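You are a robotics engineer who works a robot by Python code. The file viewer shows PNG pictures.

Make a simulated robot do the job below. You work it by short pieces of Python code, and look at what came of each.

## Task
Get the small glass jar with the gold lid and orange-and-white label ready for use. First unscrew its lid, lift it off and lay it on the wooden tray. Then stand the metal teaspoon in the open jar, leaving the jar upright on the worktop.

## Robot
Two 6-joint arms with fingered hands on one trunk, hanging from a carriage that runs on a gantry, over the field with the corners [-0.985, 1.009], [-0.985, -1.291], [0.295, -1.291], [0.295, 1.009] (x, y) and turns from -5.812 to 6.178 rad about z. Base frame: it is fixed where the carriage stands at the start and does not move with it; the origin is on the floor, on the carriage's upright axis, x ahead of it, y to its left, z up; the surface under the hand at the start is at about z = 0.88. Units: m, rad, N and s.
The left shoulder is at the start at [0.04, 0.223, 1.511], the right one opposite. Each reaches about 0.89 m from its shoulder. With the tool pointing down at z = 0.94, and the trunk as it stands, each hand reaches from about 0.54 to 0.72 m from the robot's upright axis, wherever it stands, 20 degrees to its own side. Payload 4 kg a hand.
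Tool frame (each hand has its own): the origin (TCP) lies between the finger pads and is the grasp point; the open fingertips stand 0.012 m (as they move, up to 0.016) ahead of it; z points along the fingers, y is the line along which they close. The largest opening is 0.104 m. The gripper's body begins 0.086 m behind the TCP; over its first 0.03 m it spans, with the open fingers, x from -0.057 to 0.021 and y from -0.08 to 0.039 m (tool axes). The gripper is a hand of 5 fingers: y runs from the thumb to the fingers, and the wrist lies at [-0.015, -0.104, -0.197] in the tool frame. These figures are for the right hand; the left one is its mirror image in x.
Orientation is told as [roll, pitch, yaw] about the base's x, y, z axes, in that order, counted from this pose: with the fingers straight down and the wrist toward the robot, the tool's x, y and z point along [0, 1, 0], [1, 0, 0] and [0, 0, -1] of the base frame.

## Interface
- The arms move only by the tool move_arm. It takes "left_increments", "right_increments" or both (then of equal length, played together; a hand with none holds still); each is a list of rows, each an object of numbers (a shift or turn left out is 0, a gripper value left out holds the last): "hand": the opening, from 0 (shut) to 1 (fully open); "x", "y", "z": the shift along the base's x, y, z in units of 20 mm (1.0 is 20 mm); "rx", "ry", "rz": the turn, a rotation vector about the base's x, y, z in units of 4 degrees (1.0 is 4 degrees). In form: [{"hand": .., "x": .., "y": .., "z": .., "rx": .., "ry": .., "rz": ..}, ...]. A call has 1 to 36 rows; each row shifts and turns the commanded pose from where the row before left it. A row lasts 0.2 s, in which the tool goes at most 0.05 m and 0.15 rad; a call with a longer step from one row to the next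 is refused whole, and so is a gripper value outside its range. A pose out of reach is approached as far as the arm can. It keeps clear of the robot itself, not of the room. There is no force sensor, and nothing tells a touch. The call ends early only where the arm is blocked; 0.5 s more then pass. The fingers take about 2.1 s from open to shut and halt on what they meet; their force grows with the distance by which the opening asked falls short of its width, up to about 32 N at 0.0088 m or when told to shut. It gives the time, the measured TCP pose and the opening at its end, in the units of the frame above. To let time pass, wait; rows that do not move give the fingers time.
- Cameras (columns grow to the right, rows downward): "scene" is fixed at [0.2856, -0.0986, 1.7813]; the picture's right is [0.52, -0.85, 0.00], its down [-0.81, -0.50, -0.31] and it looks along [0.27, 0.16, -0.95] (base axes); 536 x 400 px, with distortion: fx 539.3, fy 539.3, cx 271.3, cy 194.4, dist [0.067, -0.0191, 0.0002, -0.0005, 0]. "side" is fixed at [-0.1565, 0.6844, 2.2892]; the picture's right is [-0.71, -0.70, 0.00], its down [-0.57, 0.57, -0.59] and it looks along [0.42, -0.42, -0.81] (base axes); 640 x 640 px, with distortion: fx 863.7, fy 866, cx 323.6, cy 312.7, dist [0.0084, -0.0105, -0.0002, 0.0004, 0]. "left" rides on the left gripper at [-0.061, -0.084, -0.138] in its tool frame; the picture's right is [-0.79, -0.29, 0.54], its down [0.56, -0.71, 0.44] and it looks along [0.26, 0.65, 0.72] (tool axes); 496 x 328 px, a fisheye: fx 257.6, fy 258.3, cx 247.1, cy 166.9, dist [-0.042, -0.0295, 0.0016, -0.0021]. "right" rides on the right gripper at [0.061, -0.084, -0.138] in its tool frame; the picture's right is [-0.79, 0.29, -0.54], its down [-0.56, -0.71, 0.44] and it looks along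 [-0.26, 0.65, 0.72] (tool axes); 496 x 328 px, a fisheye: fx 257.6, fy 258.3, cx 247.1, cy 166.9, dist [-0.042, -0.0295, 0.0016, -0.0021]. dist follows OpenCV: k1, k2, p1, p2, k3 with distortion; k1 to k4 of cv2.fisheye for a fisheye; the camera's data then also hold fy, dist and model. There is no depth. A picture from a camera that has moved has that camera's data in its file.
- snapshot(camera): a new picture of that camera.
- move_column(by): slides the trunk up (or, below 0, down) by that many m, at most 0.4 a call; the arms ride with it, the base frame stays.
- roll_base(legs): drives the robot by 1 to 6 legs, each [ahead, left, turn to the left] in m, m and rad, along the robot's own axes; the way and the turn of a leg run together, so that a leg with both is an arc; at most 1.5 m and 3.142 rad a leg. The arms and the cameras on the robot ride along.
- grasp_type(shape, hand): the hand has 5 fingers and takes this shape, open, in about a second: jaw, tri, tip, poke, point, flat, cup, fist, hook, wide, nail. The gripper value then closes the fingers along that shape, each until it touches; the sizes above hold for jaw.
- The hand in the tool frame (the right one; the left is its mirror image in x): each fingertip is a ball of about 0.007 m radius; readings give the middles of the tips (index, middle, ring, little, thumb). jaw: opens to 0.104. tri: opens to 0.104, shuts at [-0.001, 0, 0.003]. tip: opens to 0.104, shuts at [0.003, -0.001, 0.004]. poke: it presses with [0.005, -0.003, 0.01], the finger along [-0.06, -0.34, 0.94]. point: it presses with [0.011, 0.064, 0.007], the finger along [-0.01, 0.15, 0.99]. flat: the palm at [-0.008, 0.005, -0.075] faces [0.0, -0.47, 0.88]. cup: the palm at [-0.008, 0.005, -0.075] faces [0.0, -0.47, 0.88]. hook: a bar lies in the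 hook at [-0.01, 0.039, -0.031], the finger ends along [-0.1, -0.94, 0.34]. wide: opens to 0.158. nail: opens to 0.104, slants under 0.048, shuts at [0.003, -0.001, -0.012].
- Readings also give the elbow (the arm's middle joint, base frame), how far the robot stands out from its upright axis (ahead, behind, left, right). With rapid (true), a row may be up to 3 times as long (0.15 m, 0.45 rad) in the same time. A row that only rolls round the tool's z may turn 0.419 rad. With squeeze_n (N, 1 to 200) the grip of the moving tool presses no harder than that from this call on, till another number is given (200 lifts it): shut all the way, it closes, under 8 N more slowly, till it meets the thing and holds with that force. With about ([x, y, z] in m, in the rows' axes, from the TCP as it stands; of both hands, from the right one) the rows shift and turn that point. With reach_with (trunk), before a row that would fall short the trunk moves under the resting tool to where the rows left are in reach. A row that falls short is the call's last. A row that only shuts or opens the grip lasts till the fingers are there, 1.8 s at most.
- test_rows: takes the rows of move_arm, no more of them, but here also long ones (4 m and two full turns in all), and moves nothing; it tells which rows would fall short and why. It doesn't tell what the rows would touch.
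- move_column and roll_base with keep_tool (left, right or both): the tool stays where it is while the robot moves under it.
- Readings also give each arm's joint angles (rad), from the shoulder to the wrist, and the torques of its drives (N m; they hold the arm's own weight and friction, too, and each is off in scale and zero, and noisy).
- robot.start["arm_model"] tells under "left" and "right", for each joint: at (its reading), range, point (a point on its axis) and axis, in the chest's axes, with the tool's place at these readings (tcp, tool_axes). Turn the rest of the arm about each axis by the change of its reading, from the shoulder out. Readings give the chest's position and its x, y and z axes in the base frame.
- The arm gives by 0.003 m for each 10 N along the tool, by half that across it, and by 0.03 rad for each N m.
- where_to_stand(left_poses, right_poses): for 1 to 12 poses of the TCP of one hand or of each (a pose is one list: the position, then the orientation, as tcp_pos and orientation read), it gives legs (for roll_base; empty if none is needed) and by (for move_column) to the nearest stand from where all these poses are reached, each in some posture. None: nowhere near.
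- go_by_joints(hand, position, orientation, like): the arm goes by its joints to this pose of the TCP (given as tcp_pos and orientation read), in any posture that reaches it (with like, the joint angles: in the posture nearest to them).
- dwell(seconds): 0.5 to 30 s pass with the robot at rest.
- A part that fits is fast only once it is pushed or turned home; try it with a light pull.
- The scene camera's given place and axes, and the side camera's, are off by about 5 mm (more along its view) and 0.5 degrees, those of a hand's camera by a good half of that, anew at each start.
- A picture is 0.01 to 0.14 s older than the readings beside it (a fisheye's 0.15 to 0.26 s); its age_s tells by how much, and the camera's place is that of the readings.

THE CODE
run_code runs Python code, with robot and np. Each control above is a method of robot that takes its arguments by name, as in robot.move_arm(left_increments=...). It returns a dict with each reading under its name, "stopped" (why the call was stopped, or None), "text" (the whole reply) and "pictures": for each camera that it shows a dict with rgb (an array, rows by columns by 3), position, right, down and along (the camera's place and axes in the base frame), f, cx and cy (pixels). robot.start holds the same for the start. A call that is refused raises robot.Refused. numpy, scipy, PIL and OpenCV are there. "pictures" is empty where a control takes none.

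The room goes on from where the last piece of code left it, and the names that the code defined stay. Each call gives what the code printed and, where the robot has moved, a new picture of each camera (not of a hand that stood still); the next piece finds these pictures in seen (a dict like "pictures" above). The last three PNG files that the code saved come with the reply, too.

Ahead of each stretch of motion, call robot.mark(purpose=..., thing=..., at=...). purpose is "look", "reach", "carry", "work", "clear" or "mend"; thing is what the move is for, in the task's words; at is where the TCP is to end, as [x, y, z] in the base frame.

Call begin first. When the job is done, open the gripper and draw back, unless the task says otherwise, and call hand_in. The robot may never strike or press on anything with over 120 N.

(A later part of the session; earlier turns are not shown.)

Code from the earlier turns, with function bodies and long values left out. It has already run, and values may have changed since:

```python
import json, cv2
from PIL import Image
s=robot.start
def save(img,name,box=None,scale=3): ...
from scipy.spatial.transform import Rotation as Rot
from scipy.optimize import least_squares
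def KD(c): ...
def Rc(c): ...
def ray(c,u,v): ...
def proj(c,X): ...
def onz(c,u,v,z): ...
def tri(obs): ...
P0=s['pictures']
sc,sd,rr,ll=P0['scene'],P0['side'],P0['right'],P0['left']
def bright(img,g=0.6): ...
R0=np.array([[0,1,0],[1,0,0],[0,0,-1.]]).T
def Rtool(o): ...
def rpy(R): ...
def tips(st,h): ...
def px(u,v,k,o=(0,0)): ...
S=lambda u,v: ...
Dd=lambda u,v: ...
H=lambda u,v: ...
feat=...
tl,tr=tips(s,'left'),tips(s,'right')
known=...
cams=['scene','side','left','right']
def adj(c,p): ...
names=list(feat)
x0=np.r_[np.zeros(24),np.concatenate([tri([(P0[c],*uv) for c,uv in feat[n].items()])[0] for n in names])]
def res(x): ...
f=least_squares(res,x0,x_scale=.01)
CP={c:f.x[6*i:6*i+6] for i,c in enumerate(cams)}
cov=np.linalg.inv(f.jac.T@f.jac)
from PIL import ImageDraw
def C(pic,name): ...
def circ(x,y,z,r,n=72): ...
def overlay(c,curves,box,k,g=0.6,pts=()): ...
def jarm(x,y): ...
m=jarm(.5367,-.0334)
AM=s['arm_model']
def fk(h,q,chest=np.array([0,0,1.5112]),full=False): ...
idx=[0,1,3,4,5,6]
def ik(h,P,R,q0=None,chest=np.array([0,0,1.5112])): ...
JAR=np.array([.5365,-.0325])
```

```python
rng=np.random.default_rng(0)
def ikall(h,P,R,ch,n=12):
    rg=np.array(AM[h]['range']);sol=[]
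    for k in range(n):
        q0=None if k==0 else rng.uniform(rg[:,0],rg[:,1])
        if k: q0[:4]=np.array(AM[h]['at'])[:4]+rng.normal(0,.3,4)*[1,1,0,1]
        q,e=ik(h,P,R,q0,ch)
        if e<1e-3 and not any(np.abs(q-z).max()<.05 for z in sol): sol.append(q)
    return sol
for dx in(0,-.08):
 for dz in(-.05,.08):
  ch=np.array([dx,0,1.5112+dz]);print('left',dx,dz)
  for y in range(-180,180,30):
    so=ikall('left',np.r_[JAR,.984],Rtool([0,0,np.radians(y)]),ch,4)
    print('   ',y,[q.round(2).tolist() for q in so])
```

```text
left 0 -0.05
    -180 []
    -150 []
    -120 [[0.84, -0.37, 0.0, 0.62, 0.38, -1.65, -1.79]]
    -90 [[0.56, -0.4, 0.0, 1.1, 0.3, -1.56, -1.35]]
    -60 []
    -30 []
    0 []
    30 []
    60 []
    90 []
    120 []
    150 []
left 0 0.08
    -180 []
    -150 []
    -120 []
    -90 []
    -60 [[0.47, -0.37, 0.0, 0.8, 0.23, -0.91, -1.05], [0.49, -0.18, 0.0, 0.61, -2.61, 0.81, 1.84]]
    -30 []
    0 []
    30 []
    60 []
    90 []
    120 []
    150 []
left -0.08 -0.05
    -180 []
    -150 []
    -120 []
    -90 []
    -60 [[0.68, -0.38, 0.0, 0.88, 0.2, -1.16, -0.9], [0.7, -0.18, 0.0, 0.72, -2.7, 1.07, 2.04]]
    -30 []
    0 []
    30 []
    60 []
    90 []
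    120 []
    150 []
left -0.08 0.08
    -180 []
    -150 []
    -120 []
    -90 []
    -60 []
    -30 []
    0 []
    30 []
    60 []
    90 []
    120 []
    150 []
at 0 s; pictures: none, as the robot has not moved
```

```python
import time
def rod(a,t):
    K=np.array([[0,-a[2],a[1]],[a[2],0,-a[0]],[-a[1],a[0],0]]);return np.eye(3)+np.sin(t)*K+(1-np.cos(t))*K@K
_M={h:dict(p=np.array(AM[h]['point']),a=np.array([np.array(a)/max(np.linalg.norm(a),1e-9) for a in AM[h]['axis']]),at=np.array(AM[h]['at']),tcp=np.array(AM[h]['tcp']),T=np.array(AM[h]['tool_axes']).T,rg=np.array(AM[h]['range'])) for h in AM}
def fk(h,q,chest=np.array([0,0,1.5112]),full=False):
    m=_M[h];R=np.eye(3);t=np.zeros(3);pts=np.zeros((7,3));axs=np.zeros((7,3))
    for i in range(7):
        p=m['p'][i];a=m['a'][i];pts[i]=R@p+t+chest;axs[i]=R@a
        if i==2: continue
        Ri=rod(a,q[i]-m['at'][i]);t=R@(p-Ri@p)+t;R=R@Ri
    P=R@m['tcp']+t+chest;Rt=R@m['T']
    return (P,Rt,pts,axs) if full else (P,Rt)
def ik(h,P,R,q0=None,chest=np.array([0,0,1.5112]),n=40):
    m=_M[h];q=np.array(m['at'] if q0 is None else q0,float);rg=m['rg']
    for it in range(n):
        p,Rt,pts,axs=fk(h,q,chest,True)
        e=np.r_[P-p,.2*cv2.Rodrigues(R@Rt.T)[0].ravel()]
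        if np.linalg.norm(e)<2e-4: break
        J=np.c_[np.cross(axs[idx],p-pts[idx]),.2*axs[idx]].T
        dq=J.T@np.linalg.solve(J@J.T+3e-5*np.eye(6),e)
        dq*=min(1,.3/np.abs(dq).max())
        q[idx]+=dq;q=np.clip(q,rg[:,0],rg[:,1])
    return q,np.linalg.norm(e)
def yawrange(h,P,dz,step=10):
    ch=np.array([0,0,1.5112+dz]);y0=0
    q1,e=ik(h,P,Rtool([0,0,0]),None,ch)
    if e>1e-3: return None
    out=[]
    for sg in(-1,1):
        q=q1;last=0
        for y in range(step,271,step):
            q,e=ik(h,P,Rtool([0,0,np.radians(sg*y)]),q,ch,20)
            if e>1e-3: break
            last=sg*y
        out.append(last)
    return out
t0=time.time()
for dz in(-.1,-.05,0,.05,.1):
    print('dz',dz)
    for x in(.3,.35,.4,.45,.5,.55):
        print('  x',x,[ (y,yawrange('left',np.array([x,y,.984]),dz)) for y in(.1,.15,.2,.25,.3)])
print(time.time()-t0)
```

```text
dz -0.1
  x 0.3 [(0.1, None), (0.15, None), (0.2, None), (0.25, [-110, 20]), (0.3, [-120, 110])]
  x 0.35 [(0.1, None), (0.15, None), (0.2, None), (0.25, [-100, 20]), (0.3, [-110, 110])]
  x 0.4 [(0.1, None), (0.15, None), (0.2, [-90, 0]), (0.25, [-100, 40]), (0.3, [-100, 110])]
  x 0.45 [(0.1, None), (0.15, None), (0.2, [-90, 10]), (0.25, [-90, 110]), (0.3, [-100, 110])]
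  x 0.5 [(0.1, None), (0.15, None), (0.2, [-90, 30]), (0.25, [-100, 110]), (0.3, [-100, 110])]
  x 0.55 [(0.1, None), (0.15, [-110, 10]), (0.2, [-110, 120]), (0.25, [-110, 120]), (0.3, [-110, 120])]
dz -0.05
  x 0.3 [(0.1, None), (0.15, None), (0.2, None), (0.25, [-110, 30]), (0.3, [-120, 120])]
  x 0.35 [(0.1, None), (0.15, None), (0.2, [-100, 0]), (0.25, [-100, 40]), (0.3, [-110, 120])]
  x 0.4 [(0.1, None), (0.15, None), (0.2, [-100, 10]), (0.25, [-100, 120]), (0.3, [-110, 120])]
  x 0.45 [(0.1, None), (0.15, None), (0.2, [-100, 20]), (0.25, [-100, 120]), (0.3, [-100, 120])]
  x 0.5 [(0.1, None), (0.15, [-110, 0]), (0.2, [-110, 130]), (0.25, [-110, 130]), (0.3, [-110, 130])]
  x 0.55 [(0.1, None), (0.15, [-140, 20]), (0.2, [-140, 140]), (0.25, [-130, 150]), (0.3, [-120, 150])]
dz 0
  x 0.3 [(0.1, None), (0.15, None), (0.2, [-110, 0]), (0.25, [-110, 50]), (0.3, [-120, 130])]
  x 0.35 [(0.1, None), (0.15, None), (0.2, [-110, 10]), (0.25, [-110, 130]), (0.3, [-120, 130])]
  x 0.4 [(0.1, None), (0.15, None), (0.2, [-110, 20]), (0.25, [-110, 130]), (0.3, [-110, 130])]
  x 0.45 [(0.1, None), (0.15, [-120, 0]), (0.2, [-120, 60]), (0.25, [-120, 140]), (0.3, [-120, 140])]
  x 0.5 [(0.1, None), (0.15, [-180, 20]), (0.2, [-180, 160]), (0.25, [-170, 160]), (0.3, [-170, 170])]
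  x 0.55 [(0.1, [-110, 0]), (0.15, [-120, 110]), (0.2, [-110, 120]), (0.25, [-110, 130]), (0.3, [-100, 130])]
dz 0.05
  x 0.3 [(0.1, None), (0.15, None), (0.2, [-120, 20]), (0.25, [-120, 140]), (0.3, [-130, 140])]
  x 0.35 [(0.1, None), (0.15, None), (0.2, [-120, 30]), (0.25, [-120, 140]), (0.3, [-130, 140])]
  x 0.4 [(0.1, None), (0.15, [-140, 0]), (0.2, [-130, 160]), (0.25, [-130, 150]), (0.3, [-130, 150])]
  x 0.45 [(0.1, None), (0.15, [-180, 20]), (0.2, [-180, 160]), (0.25, [-170, 160]), (0.3, [-170, 170])]
  x 0.5 [(0.1, [-130, 0]), (0.15, [-130, 120]), (0.2, [-130, 130]), (0.25, [-120, 140]), (0.3, [-110, 140])]
  x 0.55 [(0.1, [-100, 30]), (0.15, [-100, 90]), (0.2, [-90, 100]), (0.25, [-90, 100]), (0.3, [-80, 110])]
dz 0.1
  x 0.3 [(0.1, None), (0.15, [-170, 0]), (0.2, [-160, 70]), (0.25, [-150, 170]), (0.3, [-150, 170])]
  x 0.35 [(0.1, None), (0.15, [-180, 20]), (0.2, [-170, 160]), (0.25, [-170, 160]), (0.3, [-170, 170])]
  x 0.4 [(0.1, None), (0.15, [-180, 40]), (0.2, [-170, 160]), (0.25, [-170, 160]), (0.3, [-170, 170])]
  x 0.45 [(0.1, [-130, 0]), (0.15, [-140, 130]), (0.2, [-140, 140]), (0.25, [-130, 150]), (0.3, [-120, 150])]
  x 0.5 [(0.1, [-100, 40]), (0.15, [-100, 90]), (0.2, [-100, 100]), (0.25, [-90, 110]), (0.3, [-90, 110])]
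  x 0.55 [(0.1, [-80, 60]), (0.15, [-80, 70]), (0.2, [-70, 80]), (0.25, [-70, 80]), (0.3, [-60, 90])]
6.117794990539551
at 0 s; pictures: none, as the robot has not moved
```

```python
def Rhold(h,psi,phi):
    sg=1 if h=='right' else -1
    return Rtool([sg*np.radians(90-phi),0,sg*np.radians(psi)])
def margin(h,q):
    rg=_M[h]['rg'];return np.minimum(q-rg[:,0],rg[:,1]-q)[idx].min()
t0=time.time()
for dz in(-.08,-.05,-.02):
  ch=np.array([0,0,1.5112+dz])
  for x in(.45,.5,.55):
    for y in(.15,.18,.21):
        ok=[]
        for psi in(30,15,0,-15,-30,-45):
            best=None
            for q0 in([.5,-.3,0,.8,1.2,-.5,0],[.5,-.3,0,.8,-1.2,.5,0],[.5,-.3,0,.8,-1.2,-.5,2],[.5,-.3,0,.8,1.2,.5,-2]):
                q,e=ik('right',np.array([x,y,.938]),Rhold('right',psi,15),q0,ch,30)
                if e<1e-3 and (best is None or margin('right',q)>best): best=margin('right',q)
            if best is not None: ok.append((psi,round(best,2)))
        print(dz,x,y,yawrange('left',np.array([x,y,.984]),dz),[(a,float(b)) for a,b in ok])
print(time.time()-t0)
```

```text
-0.08 0.45 0.15 None [(30, 0.17), (15, 0.12), (0, 0.04)]
-0.08 0.45 0.18 [-90, 0] [(30, 0.12), (15, 0.07)]
-0.08 0.45 0.21 [-100, 20] [(30, 0.07), (15, 0.03)]
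-0.08 0.5 0.15 None [(15, 0.14), (0, 0.06)]
-0.08 0.5 0.18 [-100, 10] [(15, 0.09), (0, 0.01)]
-0.08 0.5 0.21 [-100, 120] [(15, 0.04)]
-0.08 0.55 0.15 [-150, 10] [(15, 0.14), (0, 0.08)]
-0.08 0.55 0.18 [-120, 150] [(0, 0.03)]
-0.08 0.55 0.21 [-120, 160] []
-0.05 0.45 0.15 None [(30, 0.13), (15, 0.13), (0, 0.05)]
-0.05 0.45 0.18 [-100, 10] [(30, 0.09), (15, 0.08), (0, 0.0)]
-0.05 0.45 0.21 [-100, 30] [(15, 0.04)]
-0.05 0.5 0.15 [-110, 0] [(15, 0.12), (0, 0.07)]
-0.05 0.5 0.18 [-110, 20] [(15, 0.09), (0, 0.02)]
-0.05 0.5 0.21 [-110, 130] []
-0.05 0.55 0.15 [-140, 20] [(0, 0.1), (-15, 0.02), (-30, 0.01)]
-0.05 0.55 0.18 [-140, 140] [(0, 0.08), (-15, 0.0), (-30, 0.01)]
-0.05 0.55 0.21 [-130, 140] [(-15, 0.0)]
-0.02 0.45 0.15 None [(15, 0.13), (0, 0.06)]
-0.02 0.45 0.18 [-110, 10] [(15, 0.08), (0, 0.01)]
-0.02 0.45 0.21 [-110, 130] [(15, 0.05)]
-0.02 0.5 0.15 [-180, 10] [(0, 0.1), (-15, 0.04), (-30, 0.03)]
-0.02 0.5 0.18 [-130, 40] [(0, 0.07), (-15, 0.01), (-30, 0.02)]
-0.02 0.5 0.21 [-130, 150] [(-15, 0.01)]
-0.02 0.55 0.15 [-120, 40] [(-15, 0.11), (-30, 0.07)]
-0.02 0.55 0.18 [-120, 120] []
-0.02 0.55 0.21 [-120, 130] []
7.630659103393555
at 0 s; pictures: none, as the robot has not moved
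```

```python
def quality(h,q):
    p,Rt,pts,axs=fk(h,q,np.zeros(3),True)
    J=np.c_[np.cross(axs[idx],p-pts[idx]),.2*axs[idx]].T
    return np.linalg.svd(J)[1][-1]
t0=time.time();rows=[]
for dz in(-.09,-.07,-.05,-.03):
  ch=np.array([0,0,1.5112+dz])
  for x in(.52,.54,.56,.58):
    for y in(.16,.18,.20):
        P=np.array([x,y,.984]);q1,e=ik('left',P,Rtool([0,0,0]),None,ch);mm=9;qq=9
        yr=yawrange('left',P,dz)
        if yr is None: continue
        for sg in(-1,1):
            q=q1
            for a in range(0,106,15):
                q,e=ik('left',P,Rtool([0,0,np.radians(sg*a)]),q,ch,20)
                mm=min(mm,margin('left',q) if e<1e-3 else -1);qq=min(qq,quality('left',q))
        ok=[]
        for psi in(10,0,-10):
            best=None
            for q0 in([.5,-.3,0,.8,1.2,-.5,0],[.5,-.3,0,.8,-1.2,.5,0],[.5,-.3,0,.8,-1.2,-.5,2],[.5,-.3,0,.8,1.2,.5,-2]):
                q,e=ik('right',np.array([x,y,.938]),Rhold('right',psi,15),q0,ch,30)
                if e<1e-3 and (best is None or margin('right',q)>margin('right',best)): best=q
            if best is not None: ok.append((psi,round(float(margin('right',best)),2),round(float(quality('right',best)),3),best.round(1).tolist()))
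        if mm>0 and ok: print(dz,x,y,yr,round(mm,3),round(qq,3),ok)
print(time.time()-t0)
```

```text
-0.09 0.54 0.2 [-110, 120] 0.02 0.083 [(10, 0.03, 0.03, [0.5, -0.4, 0.0, 0.7, 1.2, -0.8, -0.4])]
-0.09 0.56 0.18 [-140, 150] 0.003 0.073 [(10, 0.08, 0.019, [0.6, -0.3, 0.0, 0.6, 1.3, -0.8, -0.4]), (0, 0.03, 0.028, [0.5, -0.4, 0.0, 0.4, -1.3, 0.6, 2.1])]
-0.09 0.58 0.18 [-120, 130] 0.026 0.059 [(0, 0.04, 0.025, [0.5, -0.4, 0.0, 0.7, 1.3, -0.6, -0.4])]
-0.09 0.58 0.2 [-120, 130] 0.064 0.056 [(0, 0.03, 0.015, [0.6, -0.4, 0.0, 0.6, 1.4, -0.6, -0.5])]
-0.07 0.52 0.2 [-110, 120] 0.012 0.089 [(10, 0.03, 0.029, [0.5, -0.4, 0.0, 0.7, 1.3, -0.8, -0.4])]
-0.07 0.54 0.2 [-120, 140] 0.034 0.079 [(0, 0.0, 0.029, [0.4, -0.4, 0.0, 0.8, 1.3, -0.6, -0.4])]
-0.07 0.56 0.18 [-140, 140] 0.017 0.068 [(0, 0.05, 0.024, [0.5, -0.4, 0.0, 0.7, 1.4, -0.6, -0.5])]
-0.07 0.56 0.2 [-130, 140] 0.055 0.066 [(0, 0.04, 0.013, [0.5, -0.4, 0.0, 0.6, 1.5, -0.6, -0.6])]
-0.07 0.58 0.16 [-120, 120] 0.004 0.049 [(0, 0.1, 0.013, [0.6, -0.3, 0.0, 0.6, 1.5, -0.6, -0.6]), (-10, 0.04, 0.025, [0.4, -0.4, 0.0, 0.8, 1.4, -0.5, -0.4])]
-0.07 0.58 0.18 [-120, 120] 0.038 0.051 [(-10, 0.02, 0.019, [0.4, -0.4, 0.0, 0.7, 1.5, -0.4, -0.6])]
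-0.07 0.58 0.2 [-120, 120] 0.075 0.049 [(-10, 0.02, 0.009, [0.5, -0.4, 0.0, 0.6, 1.7, -0.4, -0.8])]
-0.05 0.52 0.2 [-120, 140] 0.027 0.085 [(0, 0.01, 0.026, [0.4, -0.4, 0.0, 0.8, 1.4, -0.6, -0.5])]
-0.05 0.54 0.18 [-150, 150] 0.009 0.073 [(0, 0.06, 0.021, [0.4, -0.3, 0.0, 0.7, 1.5, -0.6, -0.6]), (-10, 0.01, 0.025, [0.3, -0.4, 0.0, 0.9, 1.4, -0.5, -0.6])]
-0.05 0.54 0.2 [-150, 150] 0.048 0.073 [(0, 0.06, 0.006, [0.5, -0.3, 0.0, 0.5, 1.6, -0.6, -0.8])]
-0.05 0.56 0.18 [-130, 130] 0.031 0.061 [(-10, 0.04, 0.016, [0.4, -0.4, 0.0, 0.7, 1.6, -0.5, -0.7])]
-0.05 0.56 0.2 [-130, 130] 0.068 0.058 [(-10, 0.05, 0.0, [0.6, -0.3, 0.0, 0.4, 2.0, -0.5, -1.0])]
-0.05 0.58 0.16 [-110, 110] 0.017 0.039 [(-10, 0.1, 0.008, [0.5, -0.3, 0.0, 0.5, 1.8, -0.5, -0.8])]
-0.03 0.52 0.18 [-180, 150] 0.004 0.077 [(0, 0.08, 0.015, [0.4, -0.3, 0.0, 0.6, 1.6, -0.6, -0.7]), (-10, 0.03, 0.021, [0.3, -0.4, 0.0, 0.8, 1.6, -0.5, -0.7])]
-0.03 0.52 0.2 [-180, 160] 0.043 0.079 [(-10, 0.02, 0.015, [0.4, -0.4, 0.0, 0.7, 1.7, -0.5, -0.9])]
-0.03 0.54 0.18 [-140, 140] 0.025 0.067 [(-10, 0.07, 0.01, [0.4, -0.3, 0.0, 0.6, 1.8, -0.5, -0.9])]
10.554001331329346
at 0 s; pictures: none, as the robot has not moved
```

```python
t0=time.time();rows=[]
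for dz in(-.08,-.05,-.02,.01):
  ch=np.array([0,0,1.5112+dz])
  for x in(.42,.46,.5,.53,.56):
    for y in(.18,.2,.22,.24):
        P=np.array([x,y,.984]);yr=yawrange('left',P,dz)
        if yr is None or yr[1]<90: continue
        q,e=ik('left',P,Rtool([0,0,0]),None,ch);mm=9
        for a in range(0,106,15):
            q,e=ik('left',P,Rtool([0,0,np.radians(a)]),q,ch,20)
            mm=min(mm,q[1]+.40143)
        for phi in(15,25):
          best=None
          for psi in(-10,0,10,20,30):
            q,e=ik('right',np.array([x,y,.936]),Rhold('right',psi,phi),[.5,-.3,0,.8,1.2,-.5,-.4],ch,30)
            if e<1e-3 and quality('right',q)>.018:
                m_=margin('right',q)
                if best is None or m_>best[0]: best=(round(float(m_),3),psi,round(float(quality('right',q)),3))
          if best: rows.append((round(min(mm,best[0]),3),dz,x,y,yr,round(mm,3),phi,best))
for r in sorted(rows,reverse=True)[:25]: print(r)
print(time.time()-t0)
```

```text
(np.float64(0.018), 0.01, 0.46, 0.2, [-130, 150], np.float64(0.018), 25, (0.018, 10, 0.023))
(0.016, -0.08, 0.56, 0.2, [-140, 140], np.float64(0.049), 15, (0.016, 0, 0.022))
(np.float64(0.016), -0.08, 0.53, 0.2, [-110, 120], np.float64(0.016), 15, (0.031, 10, 0.028))
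(0.014, -0.02, 0.53, 0.18, [-140, 140], np.float64(0.023), 25, (0.014, 0, 0.026))
(0.011, -0.02, 0.5, 0.2, [-130, 150], np.float64(0.031), 25, (0.011, 10, 0.024))
(0.011, -0.08, 0.53, 0.2, [-110, 120], np.float64(0.016), 25, (0.011, 20, 0.029))
(np.float64(0.01), -0.08, 0.56, 0.18, [-140, 140], np.float64(0.01), 25, (0.014, 10, 0.038))
(np.float64(0.01), -0.08, 0.56, 0.18, [-140, 140], np.float64(0.01), 15, (0.034, 0, 0.03))
(np.float64(0.006), -0.05, 0.46, 0.22, [-100, 120], np.float64(0.006), 15, (0.022, 20, 0.02))
(np.float64(0.005), -0.05, 0.5, 0.2, [-110, 130], np.float64(0.005), 25, (0.013, 20, 0.029))
(np.float64(0.005), -0.05, 0.5, 0.2, [-110, 130], np.float64(0.005), 15, (0.044, 10, 0.023))
13.242976188659668
at 0 s; pictures: none, as the robot has not moved
```

```python
cs=C(sd,'side')
for n,uv,z in[('bowl rim c',(485,152),.94),('bowl rim left',(449,152),.94),('bowl base',(485,178),.88),('box base near-left',(356,158),.88),('box base near-right',(425,110),.88),('box top',(330,110),1.03),('mug',(12,540),.9)]:
    print(n,onz(cs,*uv,z))
save(bright(sd['rgb']),'a.png',(260,0,600,280),3.5)
for dz in(-.075,-.06,-.045):
  ch=np.array([0,0,1.5112+dz]);print('dz',dz)
  for y in(.18,.19,.2):
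    for x in(.53,.545,.56):
        P=np.array([x,y,.984]);yr=yawrange('left',P,dz,5)
        q,e=ik('left',P,Rtool([0,0,0]),None,ch);mm=9
        for a in range(0,106,15):
            q,e=ik('left',P,Rtool([0,0,np.radians(a)]),q,ch,20);mm=min(mm,q[1]+.40143)
        ok=[]
        for psi in(-10,-5,0,5,10,15):
            q,e=ik('right',np.array([x,y,.936]),Rhold('right',psi,15),[.5,-.3,0,.8,1.2,-.5,-.4],ch,40)
            if e<5e-4: ok.append((psi,round(float(margin('right',q)),3),round(float(quality('right',q)),3)))
        print('  ',x,y,yr,round(mm,3),ok)
```

```text
bowl rim c [ 0.6034 -0.5969  0.94  ]
bowl rim left [ 0.6611 -0.5403  0.94  ]
bowl base [ 0.5839 -0.5864  0.88  ]
box base near-left [ 0.8396 -0.4274  0.88  ]
box base near-right [ 0.8343 -0.6678  0.88  ]
box top [ 0.8773 -0.3783  1.03  ]
mug [0.6084 0.6572 0.9   ]
dz -0.075
   0.53 0.18 [-115, 35] 0.0 [(0, 0.003, 0.04), (5, 0.032, 0.038), (10, 0.061, 0.031), (15, 0.092, 0.014)]
   0.545 0.18 [-125, 50] 0.0 [(0, 0.022, 0.034), (5, 0.052, 0.03), (10, 0.085, 0.015)]
   0.56 0.18 [-140, 140] 0.013 [(-5, 0.013, 0.029), (0, 0.044, 0.026), (5, 0.078, 0.015)]
   0.53 0.19 [-115, 125] 0.0 [(5, 0.02, 0.035), (10, 0.05, 0.028)]
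   0.545 0.19 [-125, 160] 0.016 [(0, 0.011, 0.032), (5, 0.042, 0.026), (10, 0.083, 0.003)]
   0.56 0.19 [-140, 145] 0.032 [(-5, 0.003, 0.026), (0, 0.035, 0.022), (5, 0.08, 0.001)]
   0.53 0.2 [-110, 125] 0.019 [(5, 0.01, 0.032), (10, 0.041, 0.023)]
   0.545 0.2 [-120, 160] 0.036 [(0, 0.002, 0.028), (5, 0.034, 0.021)]
   0.56 0.2 [-140, 145] 0.052 [(0, 0.029, 0.017)]
dz -0.06
   0.53 0.18 [-120, 40] 0.0 [(-5, 0.001, 0.033), (0, 0.03, 0.032), (5, 0.058, 0.028), (10, 0.09, 0.013)]
   0.545 0.18 [-150, 150] 0.007 [(-5, 0.022, 0.027), (0, 0.051, 0.024), (5, 0.085, 0.012)]
   0.56 0.18 [-135, 135] 0.024 [(-10, 0.018, 0.021), (-5, 0.046, 0.019), (0, 0.083, 0.007)]
   0.53 0.19 [-120, 140] 0.01 [(0, 0.019, 0.03), (5, 0.048, 0.024)]
   0.545 0.19 [-150, 155] 0.027 [(-5, 0.013, 0.025), (0, 0.043, 0.02)]
   0.56 0.19 [-135, 135] 0.042 [(-10, 0.013, 0.018), (-5, 0.042, 0.014)]
   0.53 0.2 [-120, 140] 0.03 [(0, 0.01, 0.026), (5, 0.041, 0.018)]
   0.545 0.2 [-150, 155] 0.046 [(-5, 0.007, 0.021), (0, 0.038, 0.014)]
   0.56 0.2 [-135, 140] 0.061 [(-10, 0.011, 0.014), (-5, 0.045, 0.006)]
dz -0.045
   0.53 0.18 [-165, 155] 0.002 [(-10, 0.009, 0.024), (-5, 0.033, 0.025), (0, 0.061, 0.022), (5, 0.097, 0.005)]
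   0.545 0.18 [-140, 145] 0.019 [(-10, 0.033, 0.019), (-5, 0.059, 0.016)]
   0.56 0.18 [-130, 130] 0.034 [(-10, 0.069, 0.007)]
   0.53 0.19 [-170, 155] 0.022 [(-10, 0.002, 0.022), (-5, 0.026, 0.022), (0, 0.054, 0.017)]
   0.545 0.19 [-140, 145] 0.037 [(-10, 0.029, 0.015), (-5, 0.057, 0.01)]
   0.56 0.19 [-125, 130] 0.052 []
   0.53 0.2 [-170, 160] 0.042 [(-5, 0.021, 0.018), (0, 0.053, 0.008)]
   0.545 0.2 [-140, 145] 0.057 [(-10, 0.031, 0.01)]
   0.56 0.2 [-125, 135] 0.07 []
at 0 s; pictures: a.png
```

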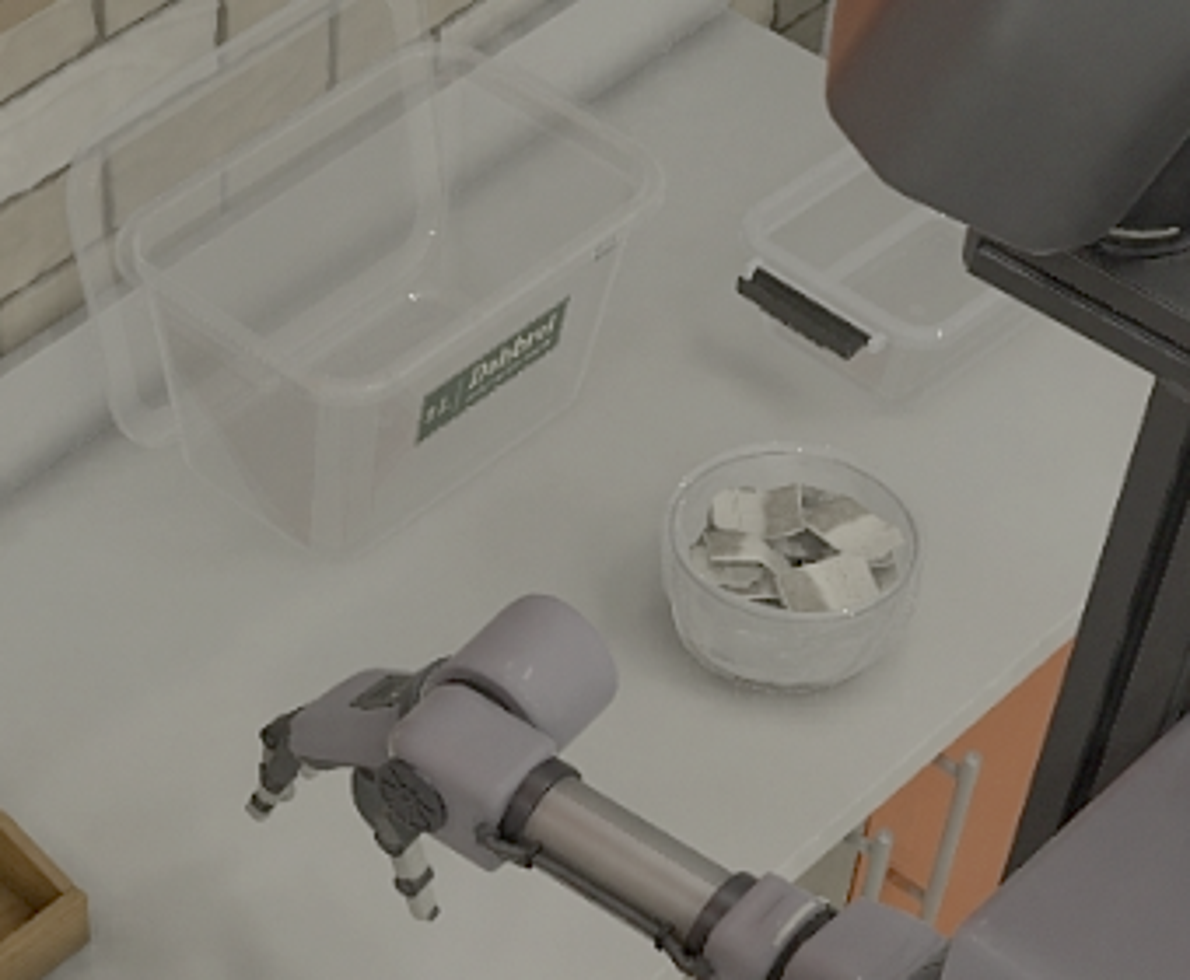

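```python
robot.mark(purpose="reach",thing="small glass jar and its gold lid",at=[0.5365,-0.0325,0.984])
r=robot.grasp_type(shape='tri',hand='left')
r=robot.grasp_type(shape='tri',hand='right')
print(r['text'])
```

```text
t: 1.8
left_tcp_pos: [0.5855, 0.2119, 0.9809]
left_orientation: [-0.001, 0.0, -0.002]
left_width: 0.1039
left_shape: tri
left_fingertips: [[-0.0105, 0.0573, 0.0028], [0.0096, 0.0586, 0.0032], [0.0261, -0.0073, -0.0553], [0.0414, -0.0097, -0.0622], [-0.0002, -0.0608, 0.0019]]
left_joint angles: [0.3, -0.129, 0.0, 1.311, -0.148, -0.967, 0.04]
left_joint torques: [14.41, -1.15, 0.01, 7.18, -0.82, 0.79, 0.18]
left_elbow: [0.1683, 0.1806, 1.194]
right_tcp_pos: [0.5987, -0.1764, 0.9797]
right_orientation: [0.0, 0.001, 0.0]
right_width: 0.1036
right_shape: tri
right_fingertips: [[0.0113, 0.0584, 0.0029], [-0.0101, 0.0593, 0.0045], [-0.0254, -0.0082, -0.0532], [-0.0415, -0.0104, -0.0559], [0.0002, -0.0592, 0.0015]]
right_joint angles: [0.34, -0.201, 0.0, 1.23, -0.239, -0.932, 0.084]
right_joint torques: [8.99, -3.42, -0.2, 10.35, -0.85, 1.08, -0.07]
right_elbow: [0.1815, -0.1524, 1.2048]
trunk travel left (down, up): [-0.684, 0.116]
robot x, y, heading: [0.002, -0.0013, 0.004]
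stands out: [0.673, 0.094, 0.285, 0.288]
chest position: [0.0002, 0.0007, 1.5122]
chest axes: [[1.0, 0.0, 0.0], [0.0, 1.0, 0.0], [0.0, 0.0, 1.0]]
at 2 s; pictures: scene, side
```

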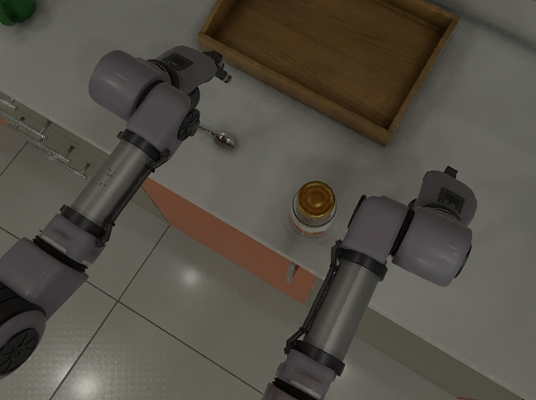

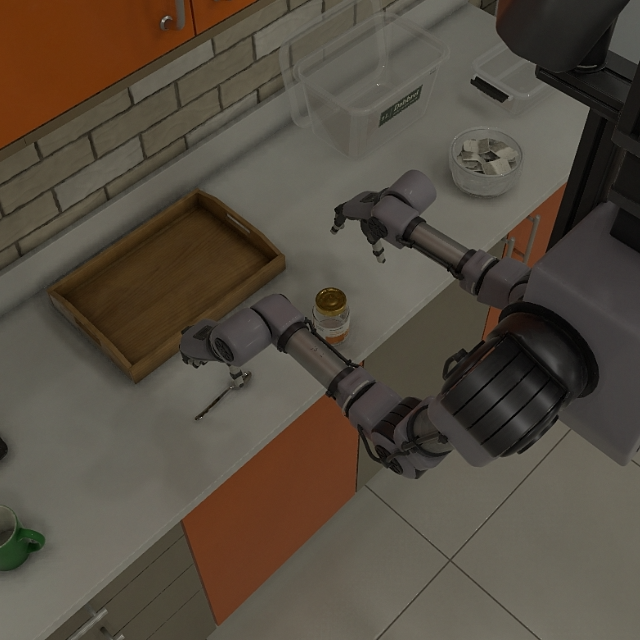

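```python
pr=robot.snapshot(camera='right')['pictures']['right']; pl=robot.snapshot(camera='left')['pictures']['left']
save(bright(pr['rgb'],.5),'a.png',(180,60,400,320),4)
save(bright(pl['rgb'],.5),'b.png',(100,70,320,328),4)
save(bright(seen['side']['rgb'],.5),'c.png',(320,170,420,270),10)
```

```text
at 2 s; pictures: a.png, b.png, c.png
```

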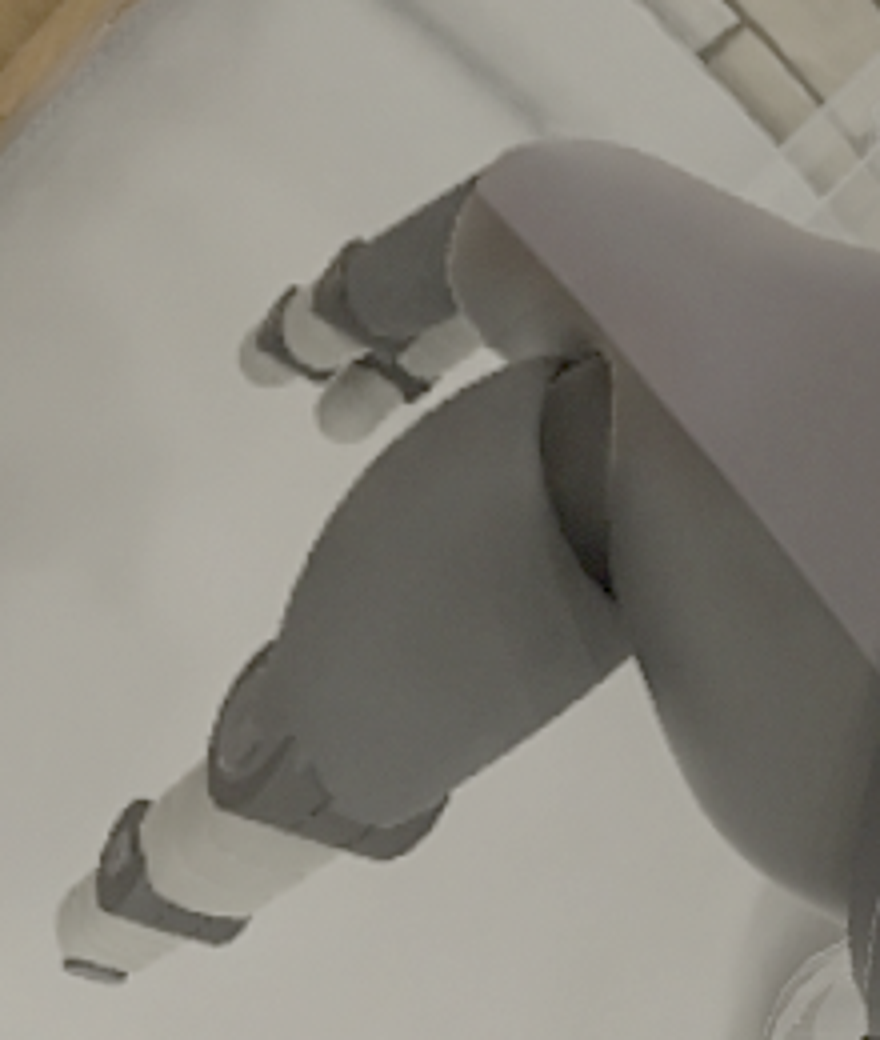

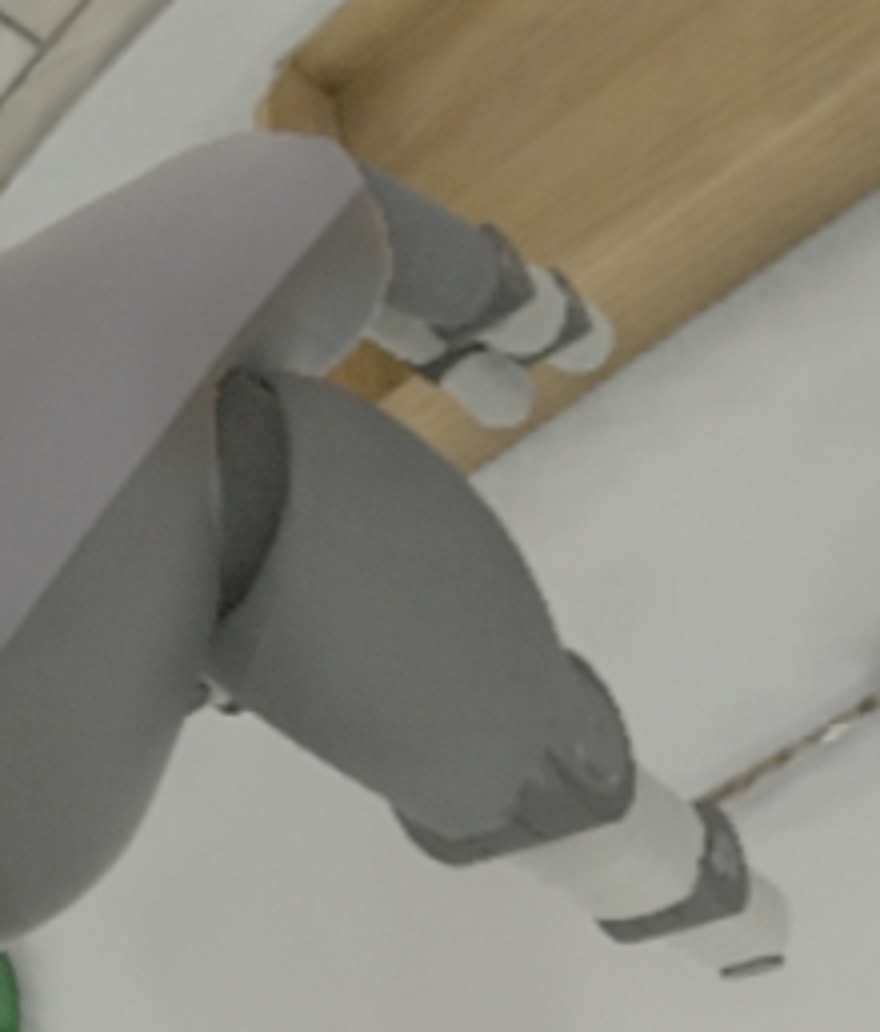

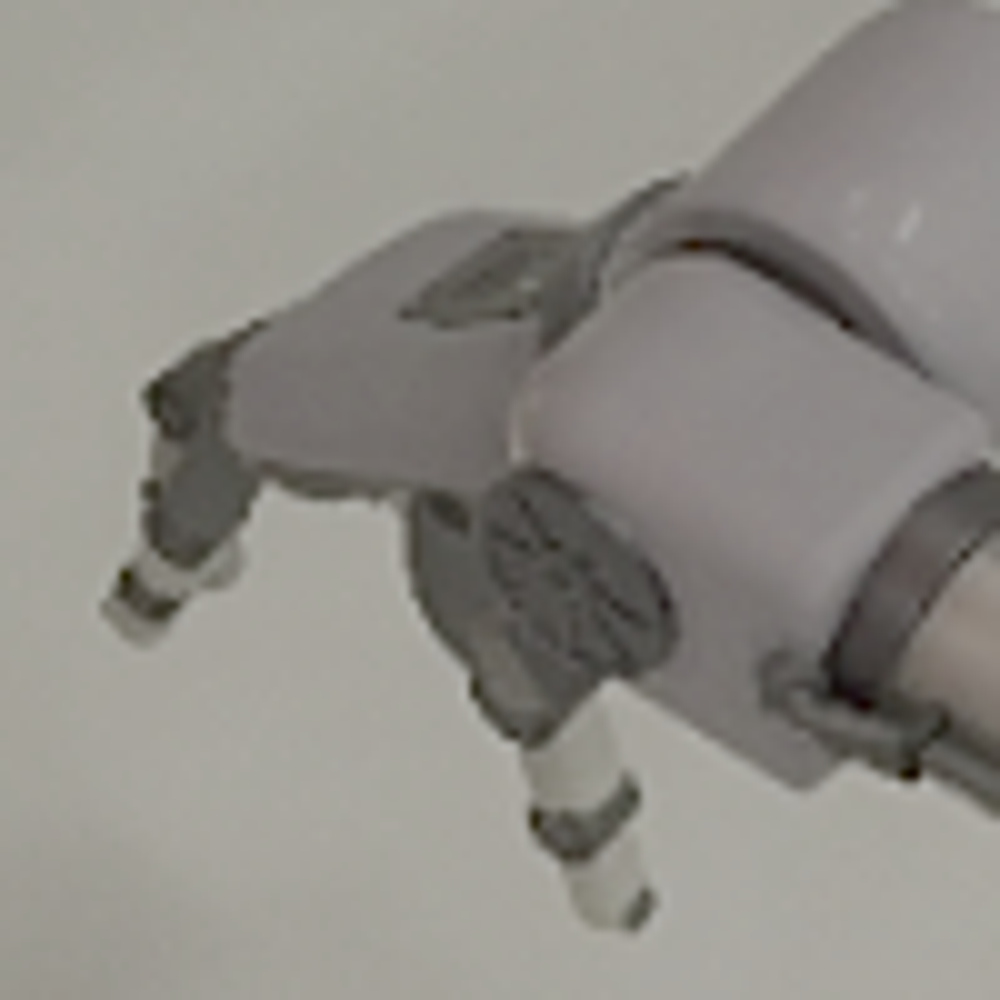

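```python
from scipy.spatial.transform import Slerp
from scipy.interpolate import PchipInterpolator
def cur(st,h): return np.array(st[h+'_tcp_pos']),Rtool(st[h+'_orientation'])
def ease(n,a=.25):
    t=(np.arange(n)+.5)/n; v=np.minimum(1,np.minimum(t,1-t)/a); return np.cumsum(v)/v.sum()
def mkrows(P,R,poses,hands=None):
    rows=[]
    for i,(p,r_) in enumerate(poses):
        d=(p-P)/.02; w=np.degrees(Rot.from_matrix(r_@R.T).as_rotvec())/4
        row=dict(x=float(d[0]),y=float(d[1]),z=float(d[2]),rx=float(w[0]),ry=float(w[1]),rz=float(w[2]))
        row={k:round(v,5) for k,v in row.items() if abs(v)>1e-6}
        if hands is not None and hands[i] is not None: row['hand']=float(hands[i])
        if not row: row={'x':0.0}
        rows.append(row);P,R=p,r_
    return rows
def line(P,R,P1,R1,n,a=.25):
    w=Rot.from_matrix(R1@R.T).as_rotvec()
    return [(P+(np.array(P1)-P)*u,Rot.from_rotvec(w*u).as_matrix()@R) for u in ease(n,a)]
def stat(rows):
    return max(.02*np.linalg.norm([r.get(k,0) for k in'xyz']) for r in rows),max(np.radians(4)*np.linalg.norm([r.get(k,0) for k in('rx','ry','rz')]) for r in rows)
def show(r):
    print('stopped',r['stopped'])
    for k in r:
        if k not in('pictures','text','stopped','chest axes','stands out'): print(' ',k,r[k])
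Ry=lambda d:Rtool([0,0,np.radians(d)])
PL,RL=np.array([.5855,.212,.981]),Ry(0)
PR,RR=np.array([.598,-.176,.9805]),Ry(0)
n=15
pL=line(PL,RL,[.553,.188,1.105],Ry(-95),n,.2)
pR=line(PR,RR,[.553,-.115,1.045],Rhold('right',0,15),n,.2)
rl,rr_=mkrows(PL,RL,pL),mkrows(PR,RR,pR)
print(stat(rl),stat(rr_))
for h,pp in(('left',pL),('right',pR)):
    q=None
    for p,R in pp:
        q,e=ik(h,p,R,q)
    print(h,q,e,fk(h,q,full=True)[2][[3,5]])
print(robot.test_rows(left_increments=rl,right_increments=rr_)['text'])
```

```text
(np.float64(0.01086805346508748), np.float64(0.1381721318267847)) (np.float64(0.00829421970772417), np.float64(0.1090830782496456))
left [ 0.6231  0.0443  0.      1.3385  0.7358 -1.938  -1.4018] 2.8105570446545377e-05 [[0.2652 0.2382 1.2498]
 [0.577  0.2908 1.3023]]
right [ 0.225   0.16    0.      1.2959  1.5046 -0.9557 -0.0688] 7.678142417851711e-05 [[ 0.1453 -0.2778  1.1868]
 [ 0.4485 -0.3095  1.0817]]
every row is in reach
left fingertips at the last pose, as now bent (base frame): [[0.537, 0.131, 1.102], [0.558, 0.128, 1.101], [0.579, 0.193, 1.16], [0.596, 0.194, 1.167], [0.558, 0.248, 1.103]]
right fingertips at the last pose, as now bent (base frame): [[0.61, -0.109, 1.056], [0.611, -0.113, 1.035], [0.544, -0.172, 1.034], [0.542, -0.18, 1.02], [0.493, -0.113, 1.045]]
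at 2 s; pictures: scene, side
```

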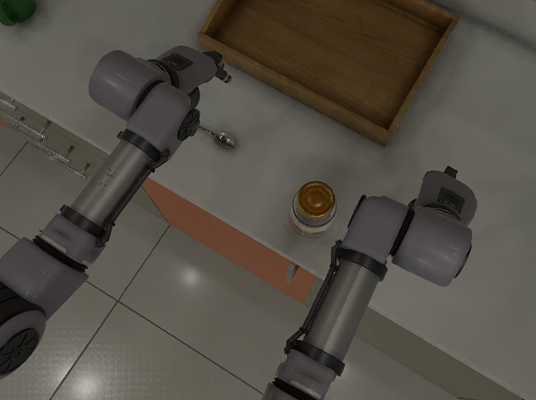

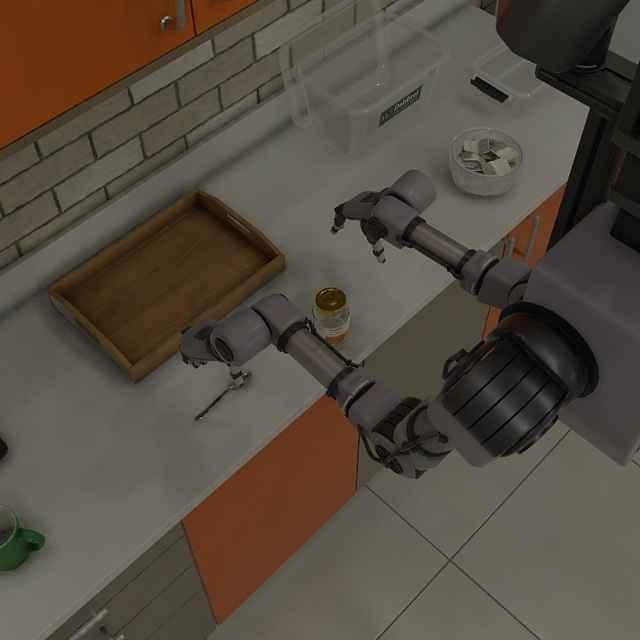

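```python
for uv in[(195,37),(0,148),(177,28)]:
    o,d=ray(cs,*uv)
    print([ (o+d*(x-o[0])/d[0]).round(3).tolist() for x in(.62,.68,.74,.8)])
```

```text
[[0.62, 0.133, 1.611], [0.68, 0.091, 1.559], [0.74, 0.048, 1.507], [0.8, 0.006, 1.454]]
[[0.62, 0.422, 1.613], [0.68, 0.401, 1.56], [0.74, 0.381, 1.508], [0.8, 0.361, 1.456]]
[[0.62, 0.158, 1.637], [0.68, 0.118, 1.587], [0.74, 0.077, 1.537], [0.8, 0.036, 1.486]]
at 2 s; pictures: none, as the robot has not moved
```

```python
robot.mark(purpose="reach",thing="small glass jar and its gold lid",at=[0.5365,-0.0325,1.04])
r=robot.move_arm(left_increments=rl,right_increments=rr_);show(r)
ra=r
if r['stopped'] is None:
    r=robot.roll_base(legs=[[-0.0165,-0.2205,0]]);show(r)
    rb=r
    pb={c:robot.snapshot(camera=c)['pictures'][c] for c in cams}
```

```text
stopped None
  t 5.2
  left_tcp_pos [0.5526, 0.1881, 1.1058]
  left_orientation [0.005, -0.003, -1.659]
  left_width 0.1039
  left_shape tri
  left_fingertips [[-0.0105, 0.0573, 0.0028], [0.0096, 0.0586, 0.0032], [0.0261, -0.0073, -0.0553], [0.0414, -0.0097, -0.0622], [-0.0002, -0.0608, 0.0019]]
  left_joint angles [0.62, 0.047, 0.0, 1.346, 0.742, -1.937, -1.401]
  left_joint torques [17.49, 0.83, -0.17, 6.45, 0.07, 0.09, 0.19]
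  left_elbow [0.264, 0.2403, 1.2492]
  right_tcp_pos [0.5536, -0.1145, 1.0461]
  right_orientation [1.305, 0.0, -0.001]
  right_width 0.1036
  right_shape tri
  right_fingertips [[0.0113, 0.0584, 0.0029], [-0.0101, 0.0593, 0.0045], [-0.0261, -0.0079, -0.0547], [-0.0424, -0.0101, -0.0621], [-0.0004, -0.0598, 0.0027]]
  right_joint angles [0.22, 0.159, 0.0, 1.307, 1.494, -0.953, -0.061]
  right_joint torques [8.19, 1.59, -0.15, 9.61, 0.71, 0.09, -0.2]
  right_elbow [0.1418, -0.2762, 1.1856]
  left joints allow a turn about the tool's z of [0.175, -1.396]
  right joints allow a turn about the tool's z of [2.269, -0.524]
  trunk travel left (down, up) [-0.684, 0.116]
  robot x, y, heading [0.002, -0.0013, 0.004]
  chest position [0.0003, 0.0007, 1.5122]
stopped None
  t 7.2
  left_tcp_pos [0.5366, -0.0304, 1.1048]
  left_orientation [0.005, -0.003, -1.659]
  left_width 0.1039
  left_shape tri
  left_fingertips [[-0.0105, 0.0573, 0.0028], [0.0096, 0.0586, 0.0032], [0.0261, -0.0073, -0.0553], [0.0414, -0.0097, -0.0622], [-0.0002, -0.0608, 0.0019]]
  left_joint angles [0.62, 0.047, 0.0, 1.346, 0.742, -1.937, -1.4]
  left_joint torques [17.99, 0.83, 0.02, 6.1, 0.06, 0.21, 0.15]
  left_elbow [0.2483, 0.0224, 1.2502]
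  right_tcp_pos [0.5342, -0.3331, 1.0453]
  right_orientation [1.308, -0.001, -0.003]
  right_width 0.1036
  right_shape tri
  right_fingertips [[0.0113, 0.0584, 0.0029], [-0.0101, 0.0593, 0.0045], [-0.0261, -0.0079, -0.0547], [-0.0424, -0.0101, -0.0621], [-0.0004, -0.0598, 0.0027]]
  right_joint angles [0.22, 0.159, 0.0, 1.306, 1.499, -0.955, -0.063]
  right_joint torques [7.16, 1.98, 0.63, 10.2, 0.79, 0.17, -0.14]
  right_elbow [0.1261, -0.4955, 1.1879]
  trunk travel left (down, up) [-0.684, 0.116]
  robot x, y, heading [-0.0158, -0.2157, -0.004]
  chest position [-0.0164, -0.2183, 1.5106]
at 7 s; pictures: scene, right, left, side
```

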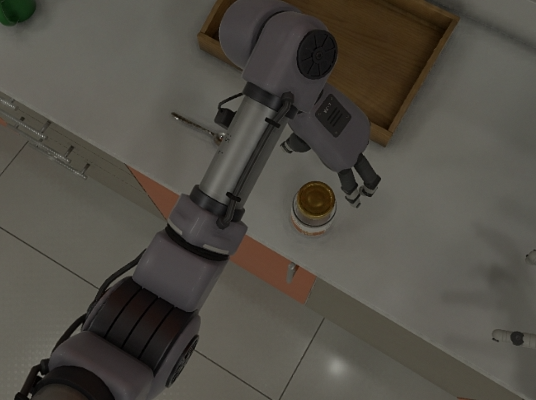

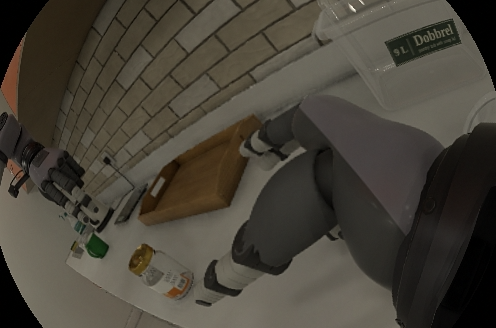

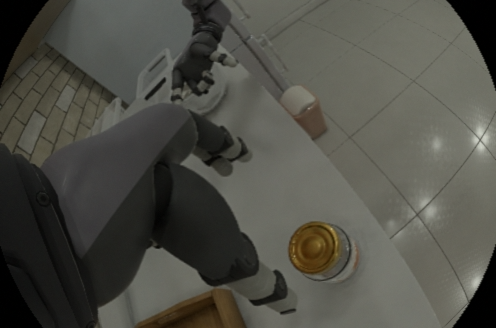

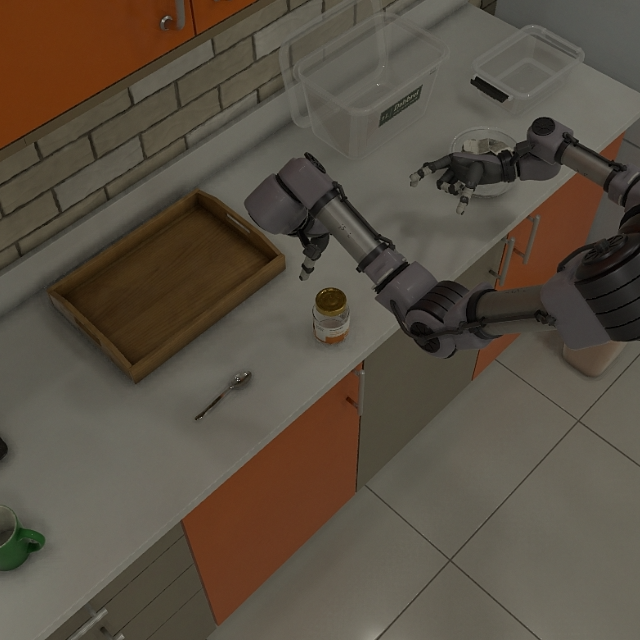

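```python
def jarm(x,y,zt=.983): return [circ(x,y,zt-.001,.029),circ(x,y,zt-.015,.0295),circ(x,y,.95,.036),circ(x,y,.884,.035)]
m=jarm(*JAR)
overlay(C(pb['right'],'right'),m,(115,230,210,310),11).save('a.png')
overlay(C(pb['left'],'left'),m,(275,210,370,295),11).save('b.png')
save(bright(pb['left']['rgb'],.5),'c.png',(160,0,260,110),9)
```

```text
at 7 s; pictures: a.png, b.png, c.png
```

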